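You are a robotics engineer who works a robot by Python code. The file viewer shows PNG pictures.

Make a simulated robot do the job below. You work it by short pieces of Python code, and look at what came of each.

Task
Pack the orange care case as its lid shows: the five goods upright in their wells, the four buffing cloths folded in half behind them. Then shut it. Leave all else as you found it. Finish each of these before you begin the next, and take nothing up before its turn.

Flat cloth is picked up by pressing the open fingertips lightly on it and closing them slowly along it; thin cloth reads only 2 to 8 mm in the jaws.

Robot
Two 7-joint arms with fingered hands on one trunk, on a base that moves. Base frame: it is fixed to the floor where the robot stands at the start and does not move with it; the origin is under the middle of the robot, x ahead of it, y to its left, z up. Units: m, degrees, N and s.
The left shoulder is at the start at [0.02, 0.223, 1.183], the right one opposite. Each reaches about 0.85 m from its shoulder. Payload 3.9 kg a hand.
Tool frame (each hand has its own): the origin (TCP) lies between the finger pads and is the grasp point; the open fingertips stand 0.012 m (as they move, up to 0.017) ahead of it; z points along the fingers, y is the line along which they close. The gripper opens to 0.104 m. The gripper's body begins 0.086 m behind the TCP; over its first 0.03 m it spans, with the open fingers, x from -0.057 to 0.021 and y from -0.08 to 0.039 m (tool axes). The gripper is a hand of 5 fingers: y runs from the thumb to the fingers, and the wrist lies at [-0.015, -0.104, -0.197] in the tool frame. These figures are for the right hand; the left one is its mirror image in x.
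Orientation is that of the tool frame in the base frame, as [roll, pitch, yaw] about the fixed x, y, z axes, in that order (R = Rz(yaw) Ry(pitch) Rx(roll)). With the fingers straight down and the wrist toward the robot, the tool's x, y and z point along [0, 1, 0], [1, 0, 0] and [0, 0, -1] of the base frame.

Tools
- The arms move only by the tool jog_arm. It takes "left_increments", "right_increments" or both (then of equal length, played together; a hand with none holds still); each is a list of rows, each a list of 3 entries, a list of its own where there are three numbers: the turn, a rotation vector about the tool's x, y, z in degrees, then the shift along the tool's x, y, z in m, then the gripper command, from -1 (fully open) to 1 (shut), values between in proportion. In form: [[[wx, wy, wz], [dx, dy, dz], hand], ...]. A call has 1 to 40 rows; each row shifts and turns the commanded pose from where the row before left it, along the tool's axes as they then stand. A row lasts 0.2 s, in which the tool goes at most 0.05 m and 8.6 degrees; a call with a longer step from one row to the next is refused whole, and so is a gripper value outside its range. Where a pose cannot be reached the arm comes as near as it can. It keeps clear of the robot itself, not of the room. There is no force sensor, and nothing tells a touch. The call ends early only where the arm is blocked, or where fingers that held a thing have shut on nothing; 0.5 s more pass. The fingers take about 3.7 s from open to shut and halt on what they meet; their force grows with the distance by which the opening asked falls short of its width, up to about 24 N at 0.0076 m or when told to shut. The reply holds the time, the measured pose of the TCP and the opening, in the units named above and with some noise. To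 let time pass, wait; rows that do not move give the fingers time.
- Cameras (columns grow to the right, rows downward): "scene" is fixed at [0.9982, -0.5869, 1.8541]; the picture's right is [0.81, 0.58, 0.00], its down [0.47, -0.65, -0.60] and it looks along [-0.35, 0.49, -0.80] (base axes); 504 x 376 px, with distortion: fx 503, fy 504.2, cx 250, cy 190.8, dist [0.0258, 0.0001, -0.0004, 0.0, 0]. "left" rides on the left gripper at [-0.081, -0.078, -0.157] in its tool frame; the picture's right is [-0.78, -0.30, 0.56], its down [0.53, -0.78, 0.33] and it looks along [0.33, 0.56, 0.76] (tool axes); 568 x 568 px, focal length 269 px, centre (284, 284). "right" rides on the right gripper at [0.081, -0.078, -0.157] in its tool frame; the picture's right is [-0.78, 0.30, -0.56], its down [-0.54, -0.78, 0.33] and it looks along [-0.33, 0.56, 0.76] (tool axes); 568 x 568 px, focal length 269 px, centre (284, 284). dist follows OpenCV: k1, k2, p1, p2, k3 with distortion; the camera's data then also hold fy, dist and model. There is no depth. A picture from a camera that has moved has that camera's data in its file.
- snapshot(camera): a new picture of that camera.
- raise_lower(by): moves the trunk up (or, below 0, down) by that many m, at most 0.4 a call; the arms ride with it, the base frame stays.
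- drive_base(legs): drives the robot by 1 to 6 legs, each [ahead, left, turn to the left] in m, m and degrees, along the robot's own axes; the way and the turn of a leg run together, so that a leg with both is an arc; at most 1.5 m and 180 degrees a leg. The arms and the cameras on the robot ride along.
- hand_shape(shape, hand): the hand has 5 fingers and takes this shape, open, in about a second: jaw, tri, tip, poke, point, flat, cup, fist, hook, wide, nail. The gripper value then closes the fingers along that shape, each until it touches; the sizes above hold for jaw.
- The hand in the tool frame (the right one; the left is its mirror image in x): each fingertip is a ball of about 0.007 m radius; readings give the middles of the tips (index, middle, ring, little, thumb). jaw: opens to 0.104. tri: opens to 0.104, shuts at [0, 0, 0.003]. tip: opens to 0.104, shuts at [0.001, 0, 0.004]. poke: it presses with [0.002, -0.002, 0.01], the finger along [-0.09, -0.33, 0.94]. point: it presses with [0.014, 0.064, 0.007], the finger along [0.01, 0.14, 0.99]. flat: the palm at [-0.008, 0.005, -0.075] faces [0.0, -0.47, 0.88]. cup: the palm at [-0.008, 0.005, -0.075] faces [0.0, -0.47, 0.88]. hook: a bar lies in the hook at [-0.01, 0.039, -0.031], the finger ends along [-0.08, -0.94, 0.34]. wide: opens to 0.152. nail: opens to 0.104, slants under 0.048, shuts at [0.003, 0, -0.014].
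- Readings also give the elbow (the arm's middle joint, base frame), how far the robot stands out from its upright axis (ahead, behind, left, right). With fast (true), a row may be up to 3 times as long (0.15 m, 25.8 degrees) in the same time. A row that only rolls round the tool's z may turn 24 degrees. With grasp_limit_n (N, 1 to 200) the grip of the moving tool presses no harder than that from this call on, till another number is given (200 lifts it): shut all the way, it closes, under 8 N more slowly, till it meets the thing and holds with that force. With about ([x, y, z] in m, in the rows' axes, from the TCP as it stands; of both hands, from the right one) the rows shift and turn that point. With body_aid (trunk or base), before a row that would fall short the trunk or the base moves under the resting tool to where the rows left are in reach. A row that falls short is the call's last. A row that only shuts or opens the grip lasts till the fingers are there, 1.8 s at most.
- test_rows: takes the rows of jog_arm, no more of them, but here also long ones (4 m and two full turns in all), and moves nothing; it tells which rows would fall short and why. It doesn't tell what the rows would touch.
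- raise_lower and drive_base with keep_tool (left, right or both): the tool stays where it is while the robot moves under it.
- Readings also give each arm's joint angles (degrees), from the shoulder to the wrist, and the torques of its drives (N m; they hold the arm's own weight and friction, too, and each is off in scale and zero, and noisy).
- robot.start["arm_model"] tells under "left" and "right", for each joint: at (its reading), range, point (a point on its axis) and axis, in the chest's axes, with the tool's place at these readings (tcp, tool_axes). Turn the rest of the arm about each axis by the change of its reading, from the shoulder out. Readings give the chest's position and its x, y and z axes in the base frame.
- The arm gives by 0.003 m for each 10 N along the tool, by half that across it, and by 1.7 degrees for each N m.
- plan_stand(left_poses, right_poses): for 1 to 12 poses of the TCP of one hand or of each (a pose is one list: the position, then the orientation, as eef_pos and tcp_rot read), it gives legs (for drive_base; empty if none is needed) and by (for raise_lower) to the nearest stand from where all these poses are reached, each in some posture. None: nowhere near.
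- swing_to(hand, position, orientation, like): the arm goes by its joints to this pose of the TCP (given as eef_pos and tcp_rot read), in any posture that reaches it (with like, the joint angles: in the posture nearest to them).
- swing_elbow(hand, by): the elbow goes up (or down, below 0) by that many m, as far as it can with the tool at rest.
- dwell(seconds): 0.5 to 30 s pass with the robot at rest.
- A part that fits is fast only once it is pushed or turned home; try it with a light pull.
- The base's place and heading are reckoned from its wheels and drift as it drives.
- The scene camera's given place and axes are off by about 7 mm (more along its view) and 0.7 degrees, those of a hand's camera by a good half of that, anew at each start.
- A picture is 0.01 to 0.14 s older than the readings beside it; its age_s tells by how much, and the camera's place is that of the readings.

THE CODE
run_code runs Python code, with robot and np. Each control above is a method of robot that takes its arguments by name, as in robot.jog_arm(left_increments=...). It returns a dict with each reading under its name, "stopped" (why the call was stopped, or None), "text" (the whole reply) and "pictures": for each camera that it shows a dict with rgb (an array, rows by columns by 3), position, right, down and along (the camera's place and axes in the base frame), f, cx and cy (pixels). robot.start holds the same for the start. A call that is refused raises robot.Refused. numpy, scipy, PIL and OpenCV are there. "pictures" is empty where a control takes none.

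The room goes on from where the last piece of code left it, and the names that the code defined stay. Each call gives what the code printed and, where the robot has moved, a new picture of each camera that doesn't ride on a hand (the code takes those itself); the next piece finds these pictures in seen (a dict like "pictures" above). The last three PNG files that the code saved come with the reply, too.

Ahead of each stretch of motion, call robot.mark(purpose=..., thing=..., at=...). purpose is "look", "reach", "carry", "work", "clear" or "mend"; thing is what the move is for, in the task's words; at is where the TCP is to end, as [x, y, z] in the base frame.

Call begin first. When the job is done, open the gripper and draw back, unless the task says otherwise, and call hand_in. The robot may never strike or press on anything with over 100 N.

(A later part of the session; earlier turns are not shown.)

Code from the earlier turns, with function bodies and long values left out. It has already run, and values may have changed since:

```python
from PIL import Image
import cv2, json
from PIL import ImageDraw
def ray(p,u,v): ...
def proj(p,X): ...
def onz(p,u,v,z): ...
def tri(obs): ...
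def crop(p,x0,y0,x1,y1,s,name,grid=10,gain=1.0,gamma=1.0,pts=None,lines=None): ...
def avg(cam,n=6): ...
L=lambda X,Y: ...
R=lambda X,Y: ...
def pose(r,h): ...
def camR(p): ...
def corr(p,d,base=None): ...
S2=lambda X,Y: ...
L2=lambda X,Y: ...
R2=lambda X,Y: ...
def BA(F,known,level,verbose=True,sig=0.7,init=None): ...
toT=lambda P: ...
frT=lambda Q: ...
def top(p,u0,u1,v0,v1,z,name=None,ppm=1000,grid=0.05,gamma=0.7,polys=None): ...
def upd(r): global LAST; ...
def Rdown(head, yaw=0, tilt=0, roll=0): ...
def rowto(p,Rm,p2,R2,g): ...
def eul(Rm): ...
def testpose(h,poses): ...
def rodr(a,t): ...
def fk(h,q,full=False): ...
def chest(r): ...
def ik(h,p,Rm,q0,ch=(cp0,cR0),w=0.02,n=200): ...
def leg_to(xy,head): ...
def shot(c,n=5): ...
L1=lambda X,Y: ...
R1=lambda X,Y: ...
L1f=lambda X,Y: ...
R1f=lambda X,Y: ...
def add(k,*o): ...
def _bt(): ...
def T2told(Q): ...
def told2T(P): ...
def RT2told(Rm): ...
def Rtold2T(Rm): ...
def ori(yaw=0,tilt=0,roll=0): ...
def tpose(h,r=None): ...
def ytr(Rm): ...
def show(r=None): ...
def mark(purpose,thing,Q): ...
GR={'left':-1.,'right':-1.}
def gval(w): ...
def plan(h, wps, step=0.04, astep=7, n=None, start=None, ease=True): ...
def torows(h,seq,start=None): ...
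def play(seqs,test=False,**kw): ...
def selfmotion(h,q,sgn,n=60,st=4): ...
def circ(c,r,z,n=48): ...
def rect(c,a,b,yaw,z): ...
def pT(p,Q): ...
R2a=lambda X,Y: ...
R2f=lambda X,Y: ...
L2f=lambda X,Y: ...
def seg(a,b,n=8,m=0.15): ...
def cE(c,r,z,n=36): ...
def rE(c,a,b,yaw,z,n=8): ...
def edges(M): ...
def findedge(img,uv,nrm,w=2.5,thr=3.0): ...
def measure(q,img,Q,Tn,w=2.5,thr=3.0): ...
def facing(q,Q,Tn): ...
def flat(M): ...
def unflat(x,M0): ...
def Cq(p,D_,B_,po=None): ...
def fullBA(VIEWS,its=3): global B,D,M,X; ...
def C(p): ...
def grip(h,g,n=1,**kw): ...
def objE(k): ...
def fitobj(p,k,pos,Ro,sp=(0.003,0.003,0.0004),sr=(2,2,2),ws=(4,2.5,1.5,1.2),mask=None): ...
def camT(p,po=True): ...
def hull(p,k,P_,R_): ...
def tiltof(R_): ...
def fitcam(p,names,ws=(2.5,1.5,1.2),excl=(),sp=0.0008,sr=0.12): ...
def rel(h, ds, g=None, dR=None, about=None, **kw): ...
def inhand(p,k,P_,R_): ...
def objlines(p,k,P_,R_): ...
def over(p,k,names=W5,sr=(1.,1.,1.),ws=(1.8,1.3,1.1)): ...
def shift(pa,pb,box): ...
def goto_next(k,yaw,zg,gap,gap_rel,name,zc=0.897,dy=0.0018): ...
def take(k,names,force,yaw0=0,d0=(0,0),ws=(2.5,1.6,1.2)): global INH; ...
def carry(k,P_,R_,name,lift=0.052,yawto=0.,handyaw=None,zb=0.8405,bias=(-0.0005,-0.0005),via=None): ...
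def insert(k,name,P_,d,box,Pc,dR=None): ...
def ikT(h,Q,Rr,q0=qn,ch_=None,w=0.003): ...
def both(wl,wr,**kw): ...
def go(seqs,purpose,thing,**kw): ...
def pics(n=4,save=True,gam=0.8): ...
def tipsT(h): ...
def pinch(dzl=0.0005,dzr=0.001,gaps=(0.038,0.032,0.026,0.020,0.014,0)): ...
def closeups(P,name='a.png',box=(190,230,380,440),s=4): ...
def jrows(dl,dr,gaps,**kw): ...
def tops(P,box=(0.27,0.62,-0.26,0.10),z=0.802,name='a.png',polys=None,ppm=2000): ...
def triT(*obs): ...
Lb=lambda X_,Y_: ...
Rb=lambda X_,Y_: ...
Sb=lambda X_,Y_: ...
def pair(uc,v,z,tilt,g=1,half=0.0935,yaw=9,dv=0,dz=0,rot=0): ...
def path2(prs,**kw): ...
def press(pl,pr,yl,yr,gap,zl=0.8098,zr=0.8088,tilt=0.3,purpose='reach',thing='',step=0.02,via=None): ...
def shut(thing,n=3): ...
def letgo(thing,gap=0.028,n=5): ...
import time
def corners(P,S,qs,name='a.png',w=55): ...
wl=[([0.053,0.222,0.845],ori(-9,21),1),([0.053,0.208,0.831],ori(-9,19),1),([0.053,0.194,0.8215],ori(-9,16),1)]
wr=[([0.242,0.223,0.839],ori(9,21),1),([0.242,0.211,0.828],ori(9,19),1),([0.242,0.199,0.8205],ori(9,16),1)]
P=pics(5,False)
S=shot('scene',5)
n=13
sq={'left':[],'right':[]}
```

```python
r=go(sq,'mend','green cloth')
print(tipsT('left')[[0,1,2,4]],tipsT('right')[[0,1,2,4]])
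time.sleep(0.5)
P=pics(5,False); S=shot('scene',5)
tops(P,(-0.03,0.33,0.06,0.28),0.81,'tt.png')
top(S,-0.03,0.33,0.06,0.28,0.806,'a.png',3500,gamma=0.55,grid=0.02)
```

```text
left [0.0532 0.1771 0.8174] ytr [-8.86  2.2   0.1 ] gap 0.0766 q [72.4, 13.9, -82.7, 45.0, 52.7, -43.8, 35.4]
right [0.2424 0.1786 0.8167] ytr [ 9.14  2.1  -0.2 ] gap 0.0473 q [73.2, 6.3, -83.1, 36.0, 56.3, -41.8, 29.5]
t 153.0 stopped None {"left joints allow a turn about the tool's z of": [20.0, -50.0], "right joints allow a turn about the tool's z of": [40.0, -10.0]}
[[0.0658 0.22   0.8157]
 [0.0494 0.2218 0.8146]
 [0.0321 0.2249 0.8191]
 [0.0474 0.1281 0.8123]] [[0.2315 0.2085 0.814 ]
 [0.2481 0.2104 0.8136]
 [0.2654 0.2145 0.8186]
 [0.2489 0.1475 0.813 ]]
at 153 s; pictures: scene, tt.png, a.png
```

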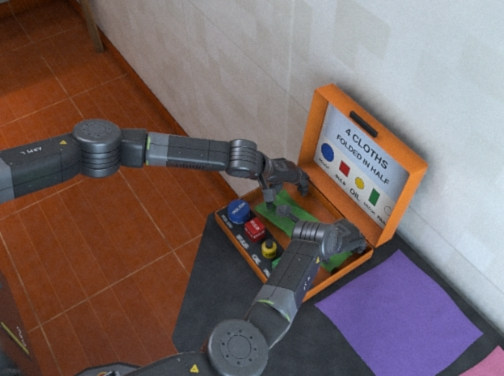

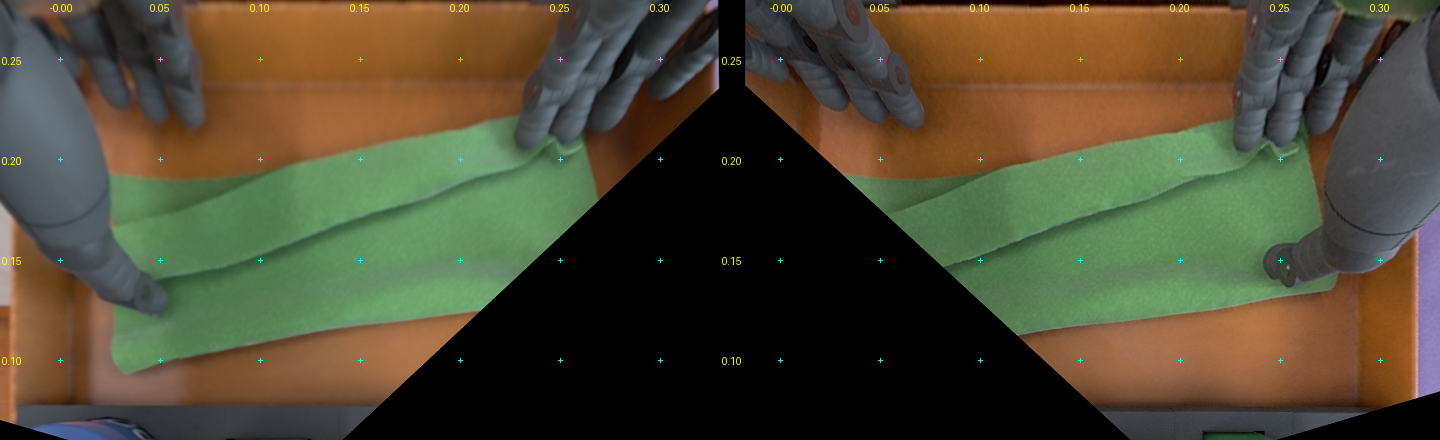

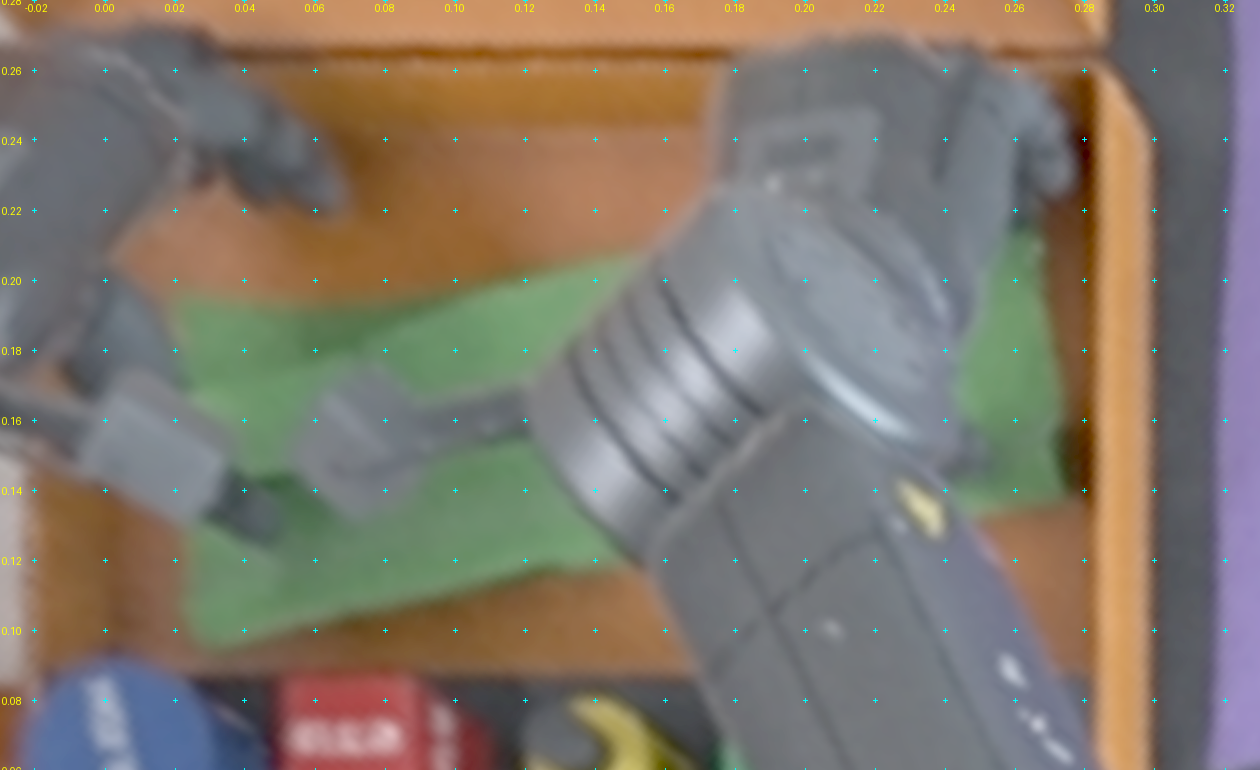

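```python
wl=[([0.053,0.177,0.835],ori(-9,3),GR['left']),([0.053,0.160,0.862],ori(-9,8),gval(0.05))]
wr=[([0.242,0.179,0.835],ori(9,3),GR['right']),([0.242,0.190,0.862],ori(9,10),gval(0.04))]
go(both(wl,wr,step=0.012),'mend','green cloth')
time.sleep(0.5)
P=pics(6,False); S=shot('scene',6)
tops(P,(-0.03,0.33,0.06,0.28),0.815,'tt.png')
corners(P,S,([0.05,0.15,0.815],[0.25,0.2,0.815]),w=70)
```

```text
left [0.0535 0.1596 0.8621] ytr [-8.76  7.9   0.1 ] gap 0.0455 q [74.7, 22.9, -84.8, 64.8, 43.0, -47.7, 50.0]
right [0.2414 0.1893 0.8621] ytr [9.14 9.8  0.3 ] gap 0.0413 q [76.0, 12.6, -85.8, 49.0, 48.3, -40.3, 42.1]
t 154.8 stopped None {"left joints allow a turn about the tool's z of": [60.0, -70.0], "right joints allow a turn about the tool's z of": [50.0, -10.0]}
at 155 s; pictures: scene, tt.png, a.png
```

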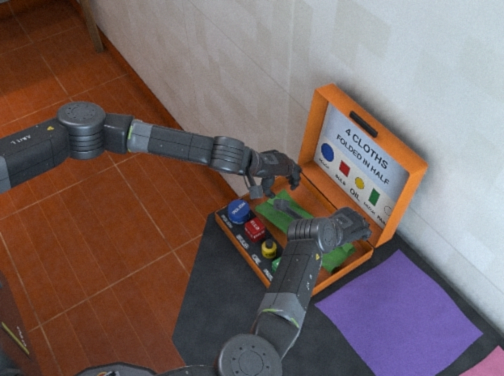

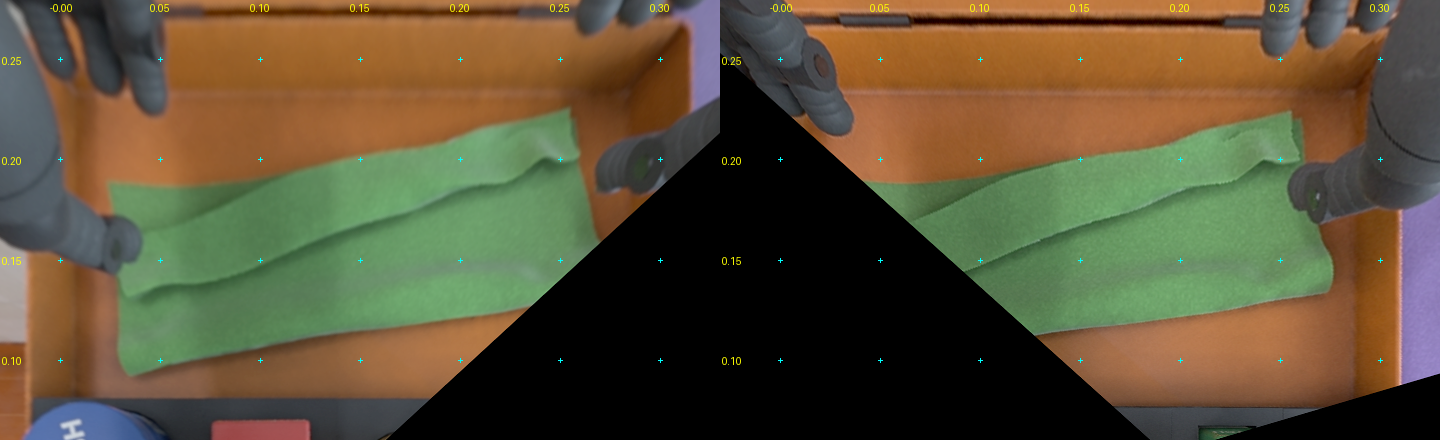

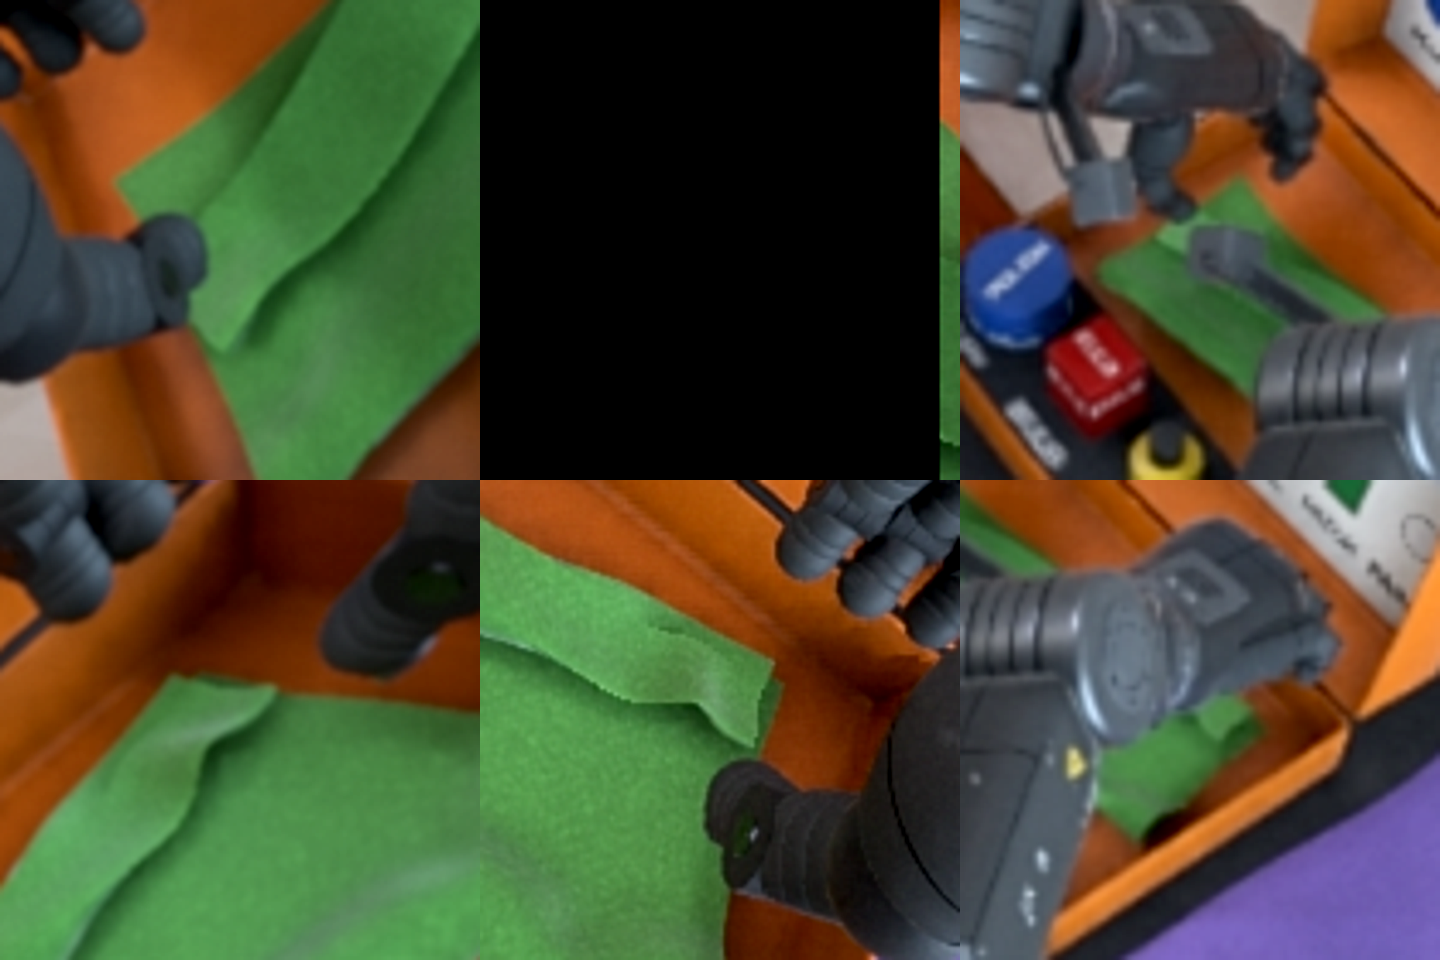

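```python
P=pics(24,False); S=shot('scene',24)
def zoom(p,q,w,sz=700):
    x,y=np.ravel(pT(p,q)).astype(int)
    a=np.array(Image.fromarray(p['rgb']).crop((x-w,y-w,x+w,y+w)).resize((sz,sz),Image.LANCZOS))[...,1].astype(float)
    lo,hi=np.percentile(a,[2,99.7]); print(x-w,y-w,2*w/sz)
    return (np.clip((a-lo)/(hi-lo),0,1)**1.3*255).astype(np.uint8)
A=np.vstack([np.hstack([zoom(P['right'],[0.24,0.205,0.815],40),zoom(P['left'],[0.24,0.2,0.815],45)]),np.hstack([zoom(S,[0.255,0.18,0.815],28),zoom(P['left'],[0.06,0.15,0.815],60)])])
Image.fromarray(A).save('a.png')
```

```text
210 299 0.11428571428571428
429 124 0.12857142857142856
310 226 0.08
266 292 0.17142857142857143
at 155 s; pictures: a.png
```

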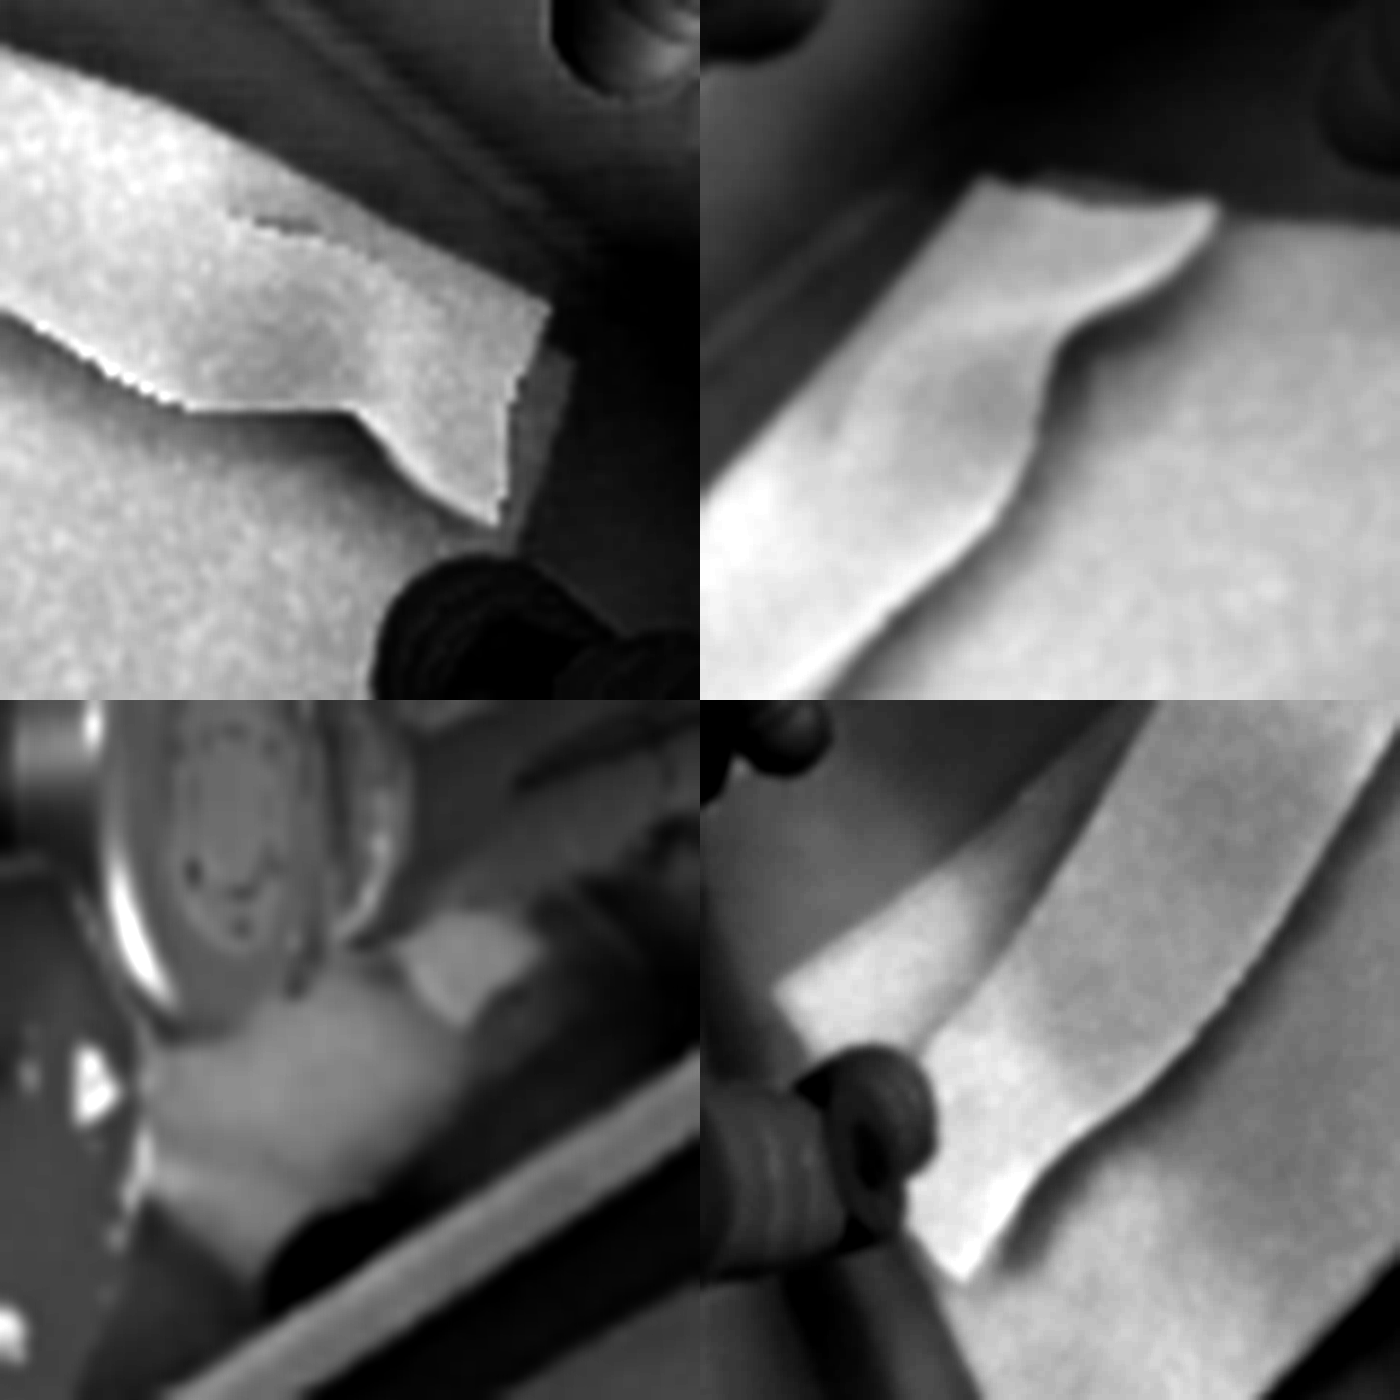

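```python
print('front R',triT((P['right'],266.3,358.5),(P['left'],495.1,150.1),(S,346.5,251.7)))
print('back R',triT((P['right'],272.6,333.1),(P['left'],464.8,146.4),(S,352.9,245.1)))
print('kink1',triT((P['right'],210+355*.1143-.5,299+412*.1143-.5),(P['left'],429+358*.1286-.5,124+345*.1286-.5)))
print('kink2',triT((P['right'],210+190*.1143-.5,299+412*.1143-.5),(P['left'],429+305*.1286-.5,124+512*.1286-.5)))
x,y=np.ravel(pT(S,[0.05,0.15,0.815])).astype(int); ww=49
f=lambda a,b:(x-ww+(a-960)/480*2*ww-.5,y-ww+b/480*2*ww-.5)
print('front L',triT((P['left'],310.4,391.3),(S,*f(1156,238))))
print('bottom L',triT((P['left'],266+75*.1714-.5,292+290*.1714-.5),(S,*f(1241,179))))
tops(P,(-0.03,0.33,0.06,0.28),0.824,'tt.png')
Image.fromarray(np.hstack([zoom(S,[0.05,0.15,0.815],28),zoom(S,[0.25,0.17,0.815],28)])).save('a.png')
```

```text
front R (array([0.2594, 0.2003, 0.8158]), [array([ 0. , -0.8]), array([1.3, 0.1]), array([ 0.1, -0.1])])
back R (array([0.2545, 0.2243, 0.816 ]), [array([-0.4, -0.5]), array([ 1. , -0.3]), array([ 0.1, -0.1])])
kink1 (array([0.2424, 0.2019, 0.8134]), [array([ 0.1, -0.5]), array([0.6, 0.1])])
kink2 (array([0.2313, 0.1982, 0.802 ]), [array([ 0.1, -0.6]), array([0.7, 0.1])])
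front L (array([0.0358, 0.129 , 0.8202]), [array([0.1, 0.1]), array([ 0.1, -0.1])])
bottom L (array([0.0215, 0.1937, 0.8078]), [array([ 1.3, -0.1]), array([-0.1, -0.5])])
248 174 0.08
305 227 0.08
at 155 s; pictures: tt.png, a.png
```

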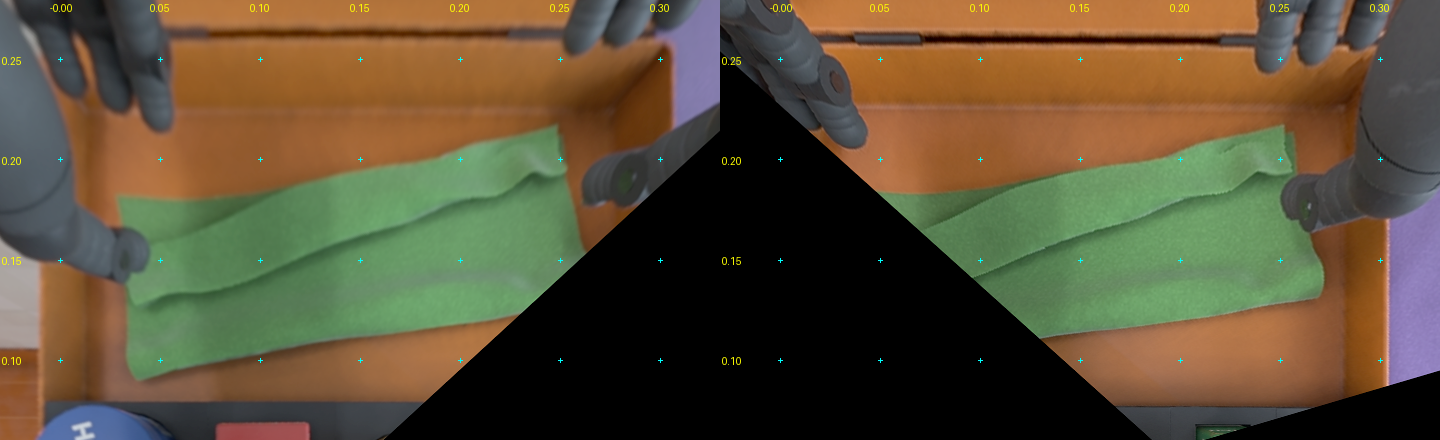

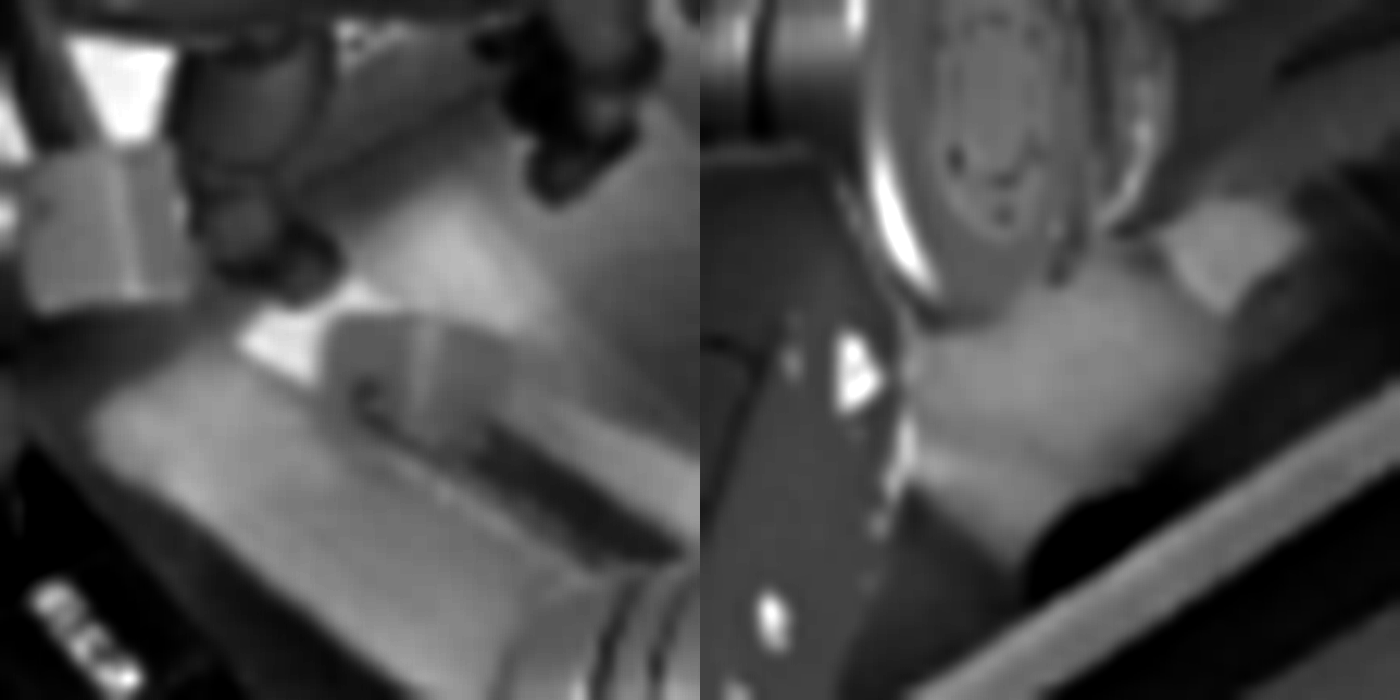

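```python
wl=[([0.055,0.147,0.840],ori(-8,7),gval(0.044)),([0.055,0.145,0.8235],ori(-8,6),gval(0.044))]
wr=[([0.240,0.198,0.840],ori(10,9),gval(0.036)),([0.240,0.200,0.8213],ori(10,9),gval(0.036))]
go(both(wl,wr,step=0.012),'mend','green cloth')
mark('mend','green cloth',tpose('right')[0]); rows=[[[0,0,0],[0,0,0],1]]*2
r=upd(robot.jog_arm(left_increments=rows,right_increments=rows)); GR['left']=GR['right']=1.; show()
wl=[([0.055,0.145,0.845],ori(-8,9),1),([0.054,0.150,0.915],ori(-9,17),1)]
wr=[([0.240,0.195,0.845],ori(10,11),1),([0.243,0.165,0.915],ori(9,17),1)]
go(both(wl,wr,step=0.016),'mend','green cloth')
time.sleep(1.0)
P=pics(6,False); S=shot('scene',6)
Image.fromarray(np.hstack([cv2.resize(P[h]['rgb'],(800,800),interpolation=cv2.INTER_CUBIC) for h in ['left','right']])).save('tt.png')
crop(S,220,130,400,310,6,'a.png',grid=0,gamma=0.75)
```

```text
left [0.0544 0.1456 0.8233] ytr [-8.26  6.3  -0.1 ] gap 0.0444 q [71.0, 22.3, -85.0, 64.0, 40.4, -46.6, 52.0]
right [0.2404 0.201  0.8216] ytr [ 9.74  9.3  -0.1 ] gap 0.036 q [72.9, 6.0, -84.7, 34.4, 52.6, -33.6, 32.8]
t 156.5 stopped None {"left joints allow a turn about the tool's z of": [20.0, -70.0], "right joints allow a turn about the tool's z of": [40.0, 0.0]}
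left [0.0543 0.1455 0.8236] ytr [-8.26  6.3  -0.1 ] gap 0.0 q [71.0, 22.4, -85.0, 64.2, 40.3, -46.6, 52.1]
right [0.24   0.1998 0.822 ] ytr [ 9.74  9.2  -0.1 ] gap 0.0 q [72.9, 6.3, -84.8, 35.3, 52.2, -34.0, 33.4]
t 160.3 stopped None {"left joints allow a turn about the tool's z of": [20.0, -70.0], "right joints allow a turn about the tool's z of": [40.0, 0.0]}
left [0.0535 0.1503 0.9149] ytr [-8.76 16.3   0.  ] gap 0.0 q [75.2, 29.0, -82.4, 78.6, 31.9, -50.7, 59.4]
right [0.2439 0.1644 0.9147] ytr [ 9.04 16.8   0.  ] gap 0.0 q [76.8, 22.2, -84.1, 70.3, 34.3, -46.5, 56.4]
t 162.6 stopped None {"left joints allow a turn about the tool's z of": [30.0, -100.0], "right joints allow a turn about the tool's z of": [80.0, -20.0]}
at 163 s; pictures: scene, tt.png, a.png
```

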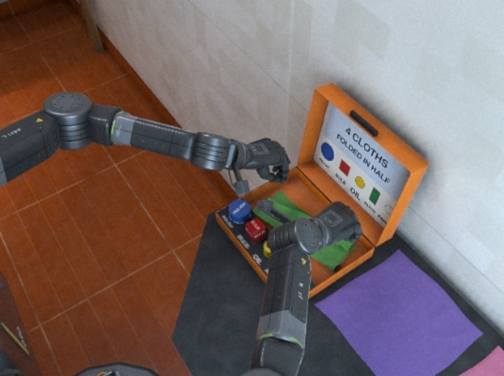

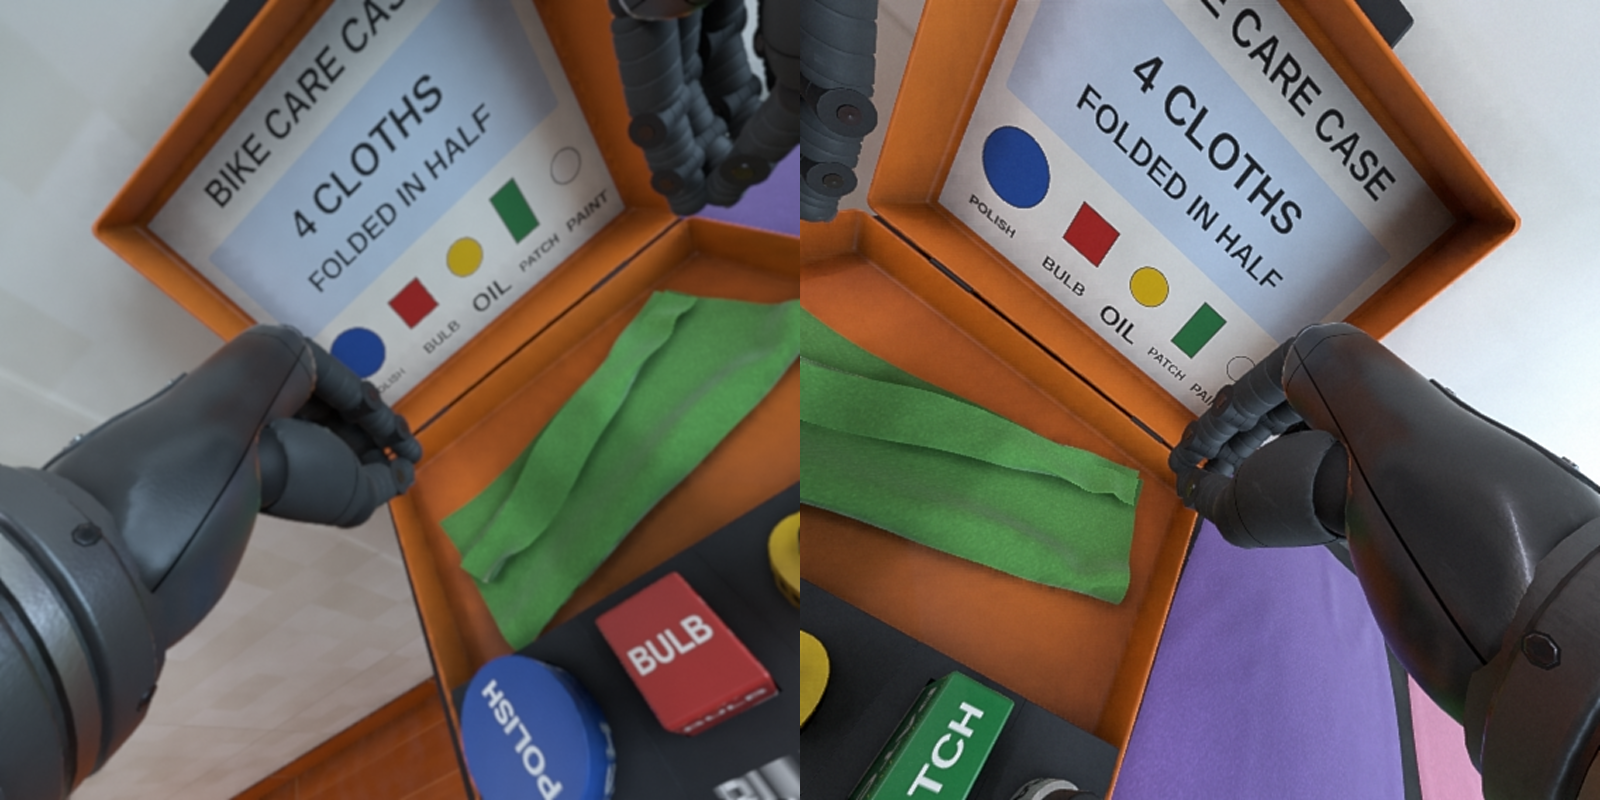

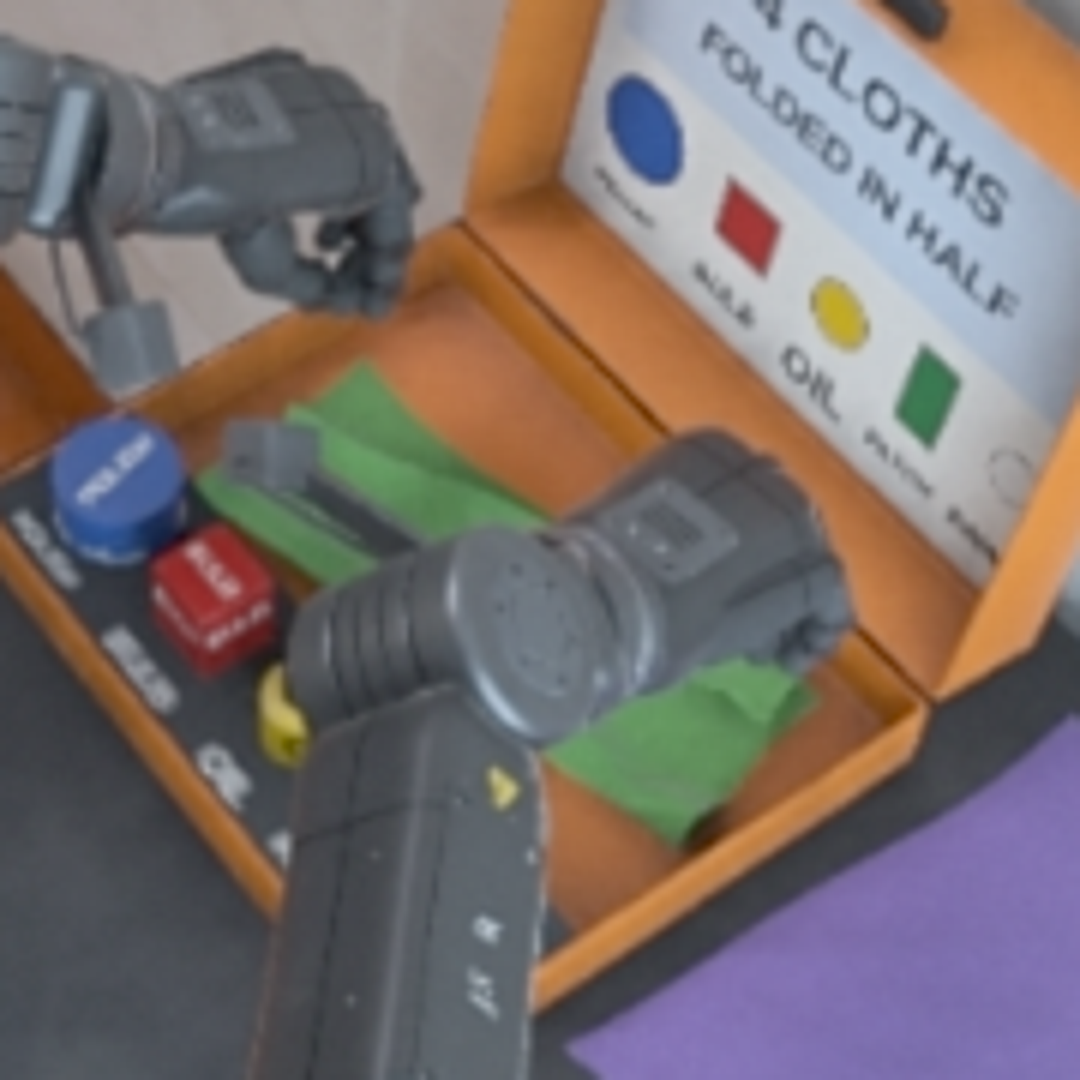

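```python
P=pics(24,False); S=shot('scene',24)
def topg(p,box,z,ppm=3500):
    a=top(p,*box,z,None,ppm).astype(float); m=(a[...,1]>a[...,0]*1.25)&(a[...,1]>a[...,2]*1.2)
    g=a[...,1]; lo,hi=np.percentile(g[m],[0.5,99.8]); o=(np.clip((g-lo)/(hi-lo),0,1)*255)
    o=np.where(m[...,None],o[...,None]*np.ones(3),a*0.6).astype(np.uint8)
    im=Image.fromarray(o); d=ImageDraw.Draw(im); u0,u1,v0,v1=box
    for u in np.arange(np.ceil(u0/.02)*.02,u1,.02):
        d.text(((u-u0)*ppm-10,2),f'{u:.2f}',fill='yellow')
        for v in np.arange(np.ceil(v0/.02)*.02,v1,.02):
            x,y=(u-u0)*ppm,(v1-v)*ppm; d.line([x-2,y,x+2,y],fill='cyan'); d.line([x,y-2,x,y+2],fill='cyan')
    for v in np.arange(np.ceil(v0/.02)*.02,v1,.02): d.text((2,(v1-v)*ppm-5),f'{v:.2f}',fill='yellow')
    return np.array(im)
box=(0,0.3,0.07,0.24)
Image.fromarray(np.vstack([topg(P['left'],box,0.812,4000),topg(P['right'],box,0.812,4000)])).save('tt.png')
Image.fromarray(topg(S,box,0.812,4000)).save('a.png')
Image.fromarray(np.hstack([zoom(P['left'],[0.06,0.13,0.815],60),zoom(P['right'],[0.24,0.17,0.815],60)])).save('b.png')
```

```text
303 332 0.17142857142857143
149 316 0.17142857142857143
at 163 s; pictures: tt.png, a.png, b.png
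```

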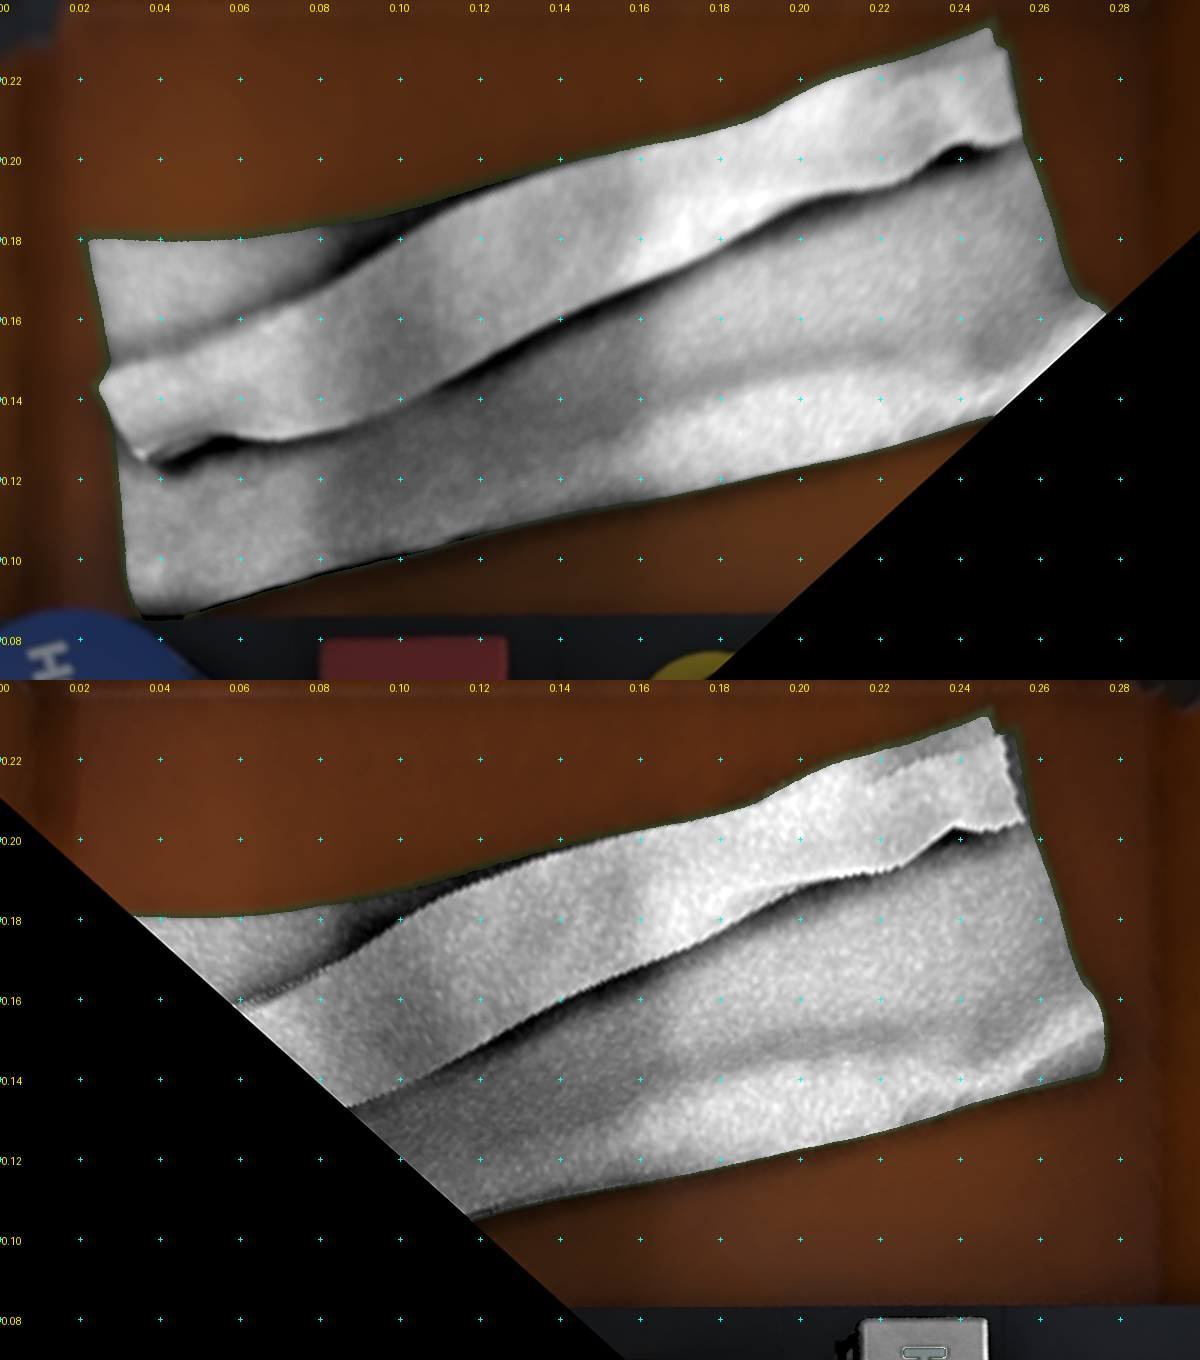

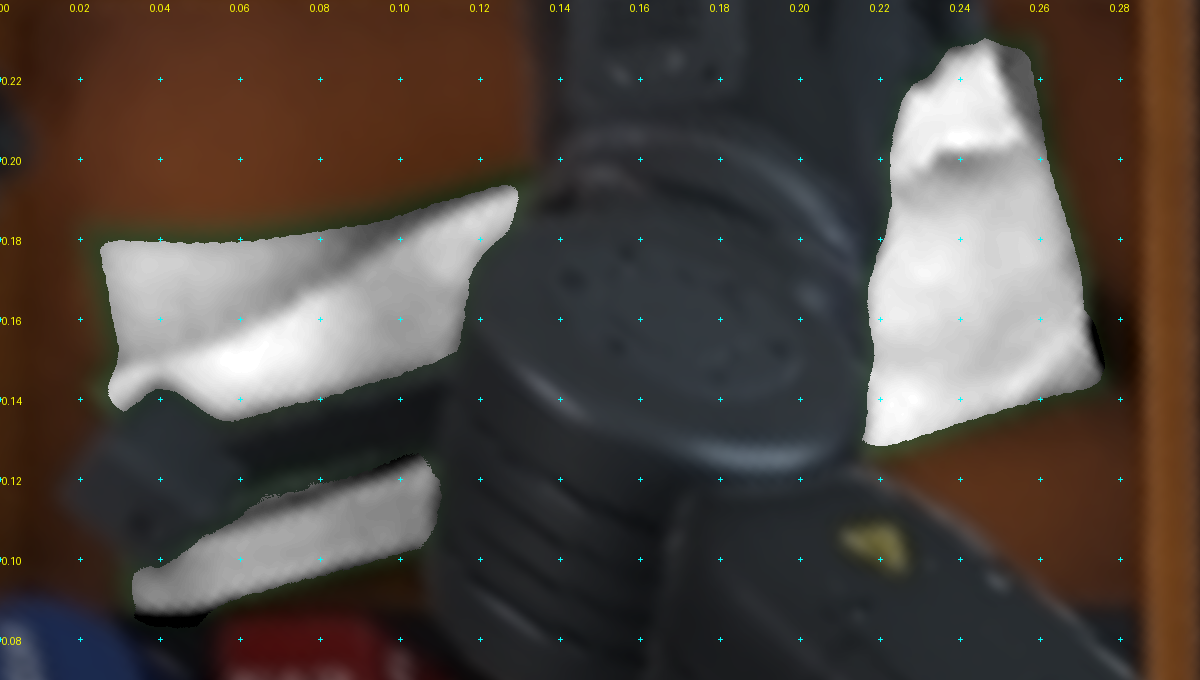

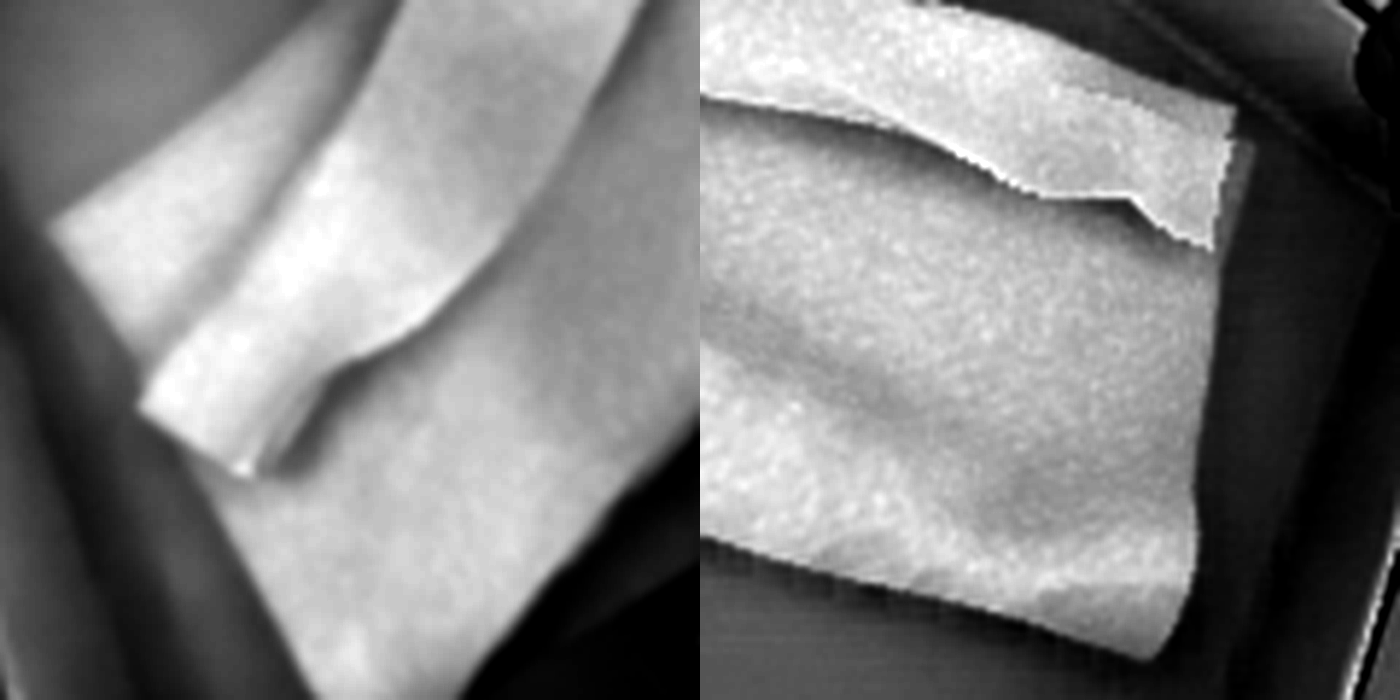

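```python
g=gval(0.036); gr=gval(0.042)
wl=[([0.056,0.143,0.86],ori(-7,6),g),([0.056,0.142,0.832],ori(-7,2),g)]
wr=[([0.246,0.158,0.885],ori(10,10),gr),([0.247,0.156,0.862],ori(10,6),gr)]
sq=both(wl,wr,step=0.016)
L=lambda v,z,t=1.5:(np.array([0.056,v,z]),ori(-7,t),g)
sq['left']+=[L(0.142,0.823),L(0.142,0.8175),L(0.142,0.8162)]+[L(0.142+0.044*s,0.8162) for s in (0.1,0.28,0.48,0.68,0.88,1,1)]+[L(0.186,0.823),L(0.184,0.835),L(0.174,0.849,3),L(0.16,0.858,4),L(0.15,0.862,5)]
go(sq,'mend','green cloth')
time.sleep(0.5)
P=pics(12,False); S=shot('scene',12)
Image.fromarray(np.vstack([topg(P['left'],box,0.812,4000),topg(P['right'],box,0.812,4000)])).save('tt.png')
```

```text
left [0.0567 0.1506 0.8622] ytr [-7.06  5.4  -0.2 ] gap 0.0367 q [75.6, 22.5, -85.7, 65.4, 45.0, -50.6, 51.5]
right [0.2468 0.1563 0.8618] ytr [10.14  6.1   0.  ] gap 0.0406 q [76.3, 17.6, -86.5, 59.3, 49.0, -46.2, 44.0]
t 167.7 stopped None {"left joints allow a turn about the tool's z of": [60.0, -70.0], "right joints allow a turn about the tool's z of": [70.0, -50.0]}
at 168 s; pictures: scene, tt.png
```

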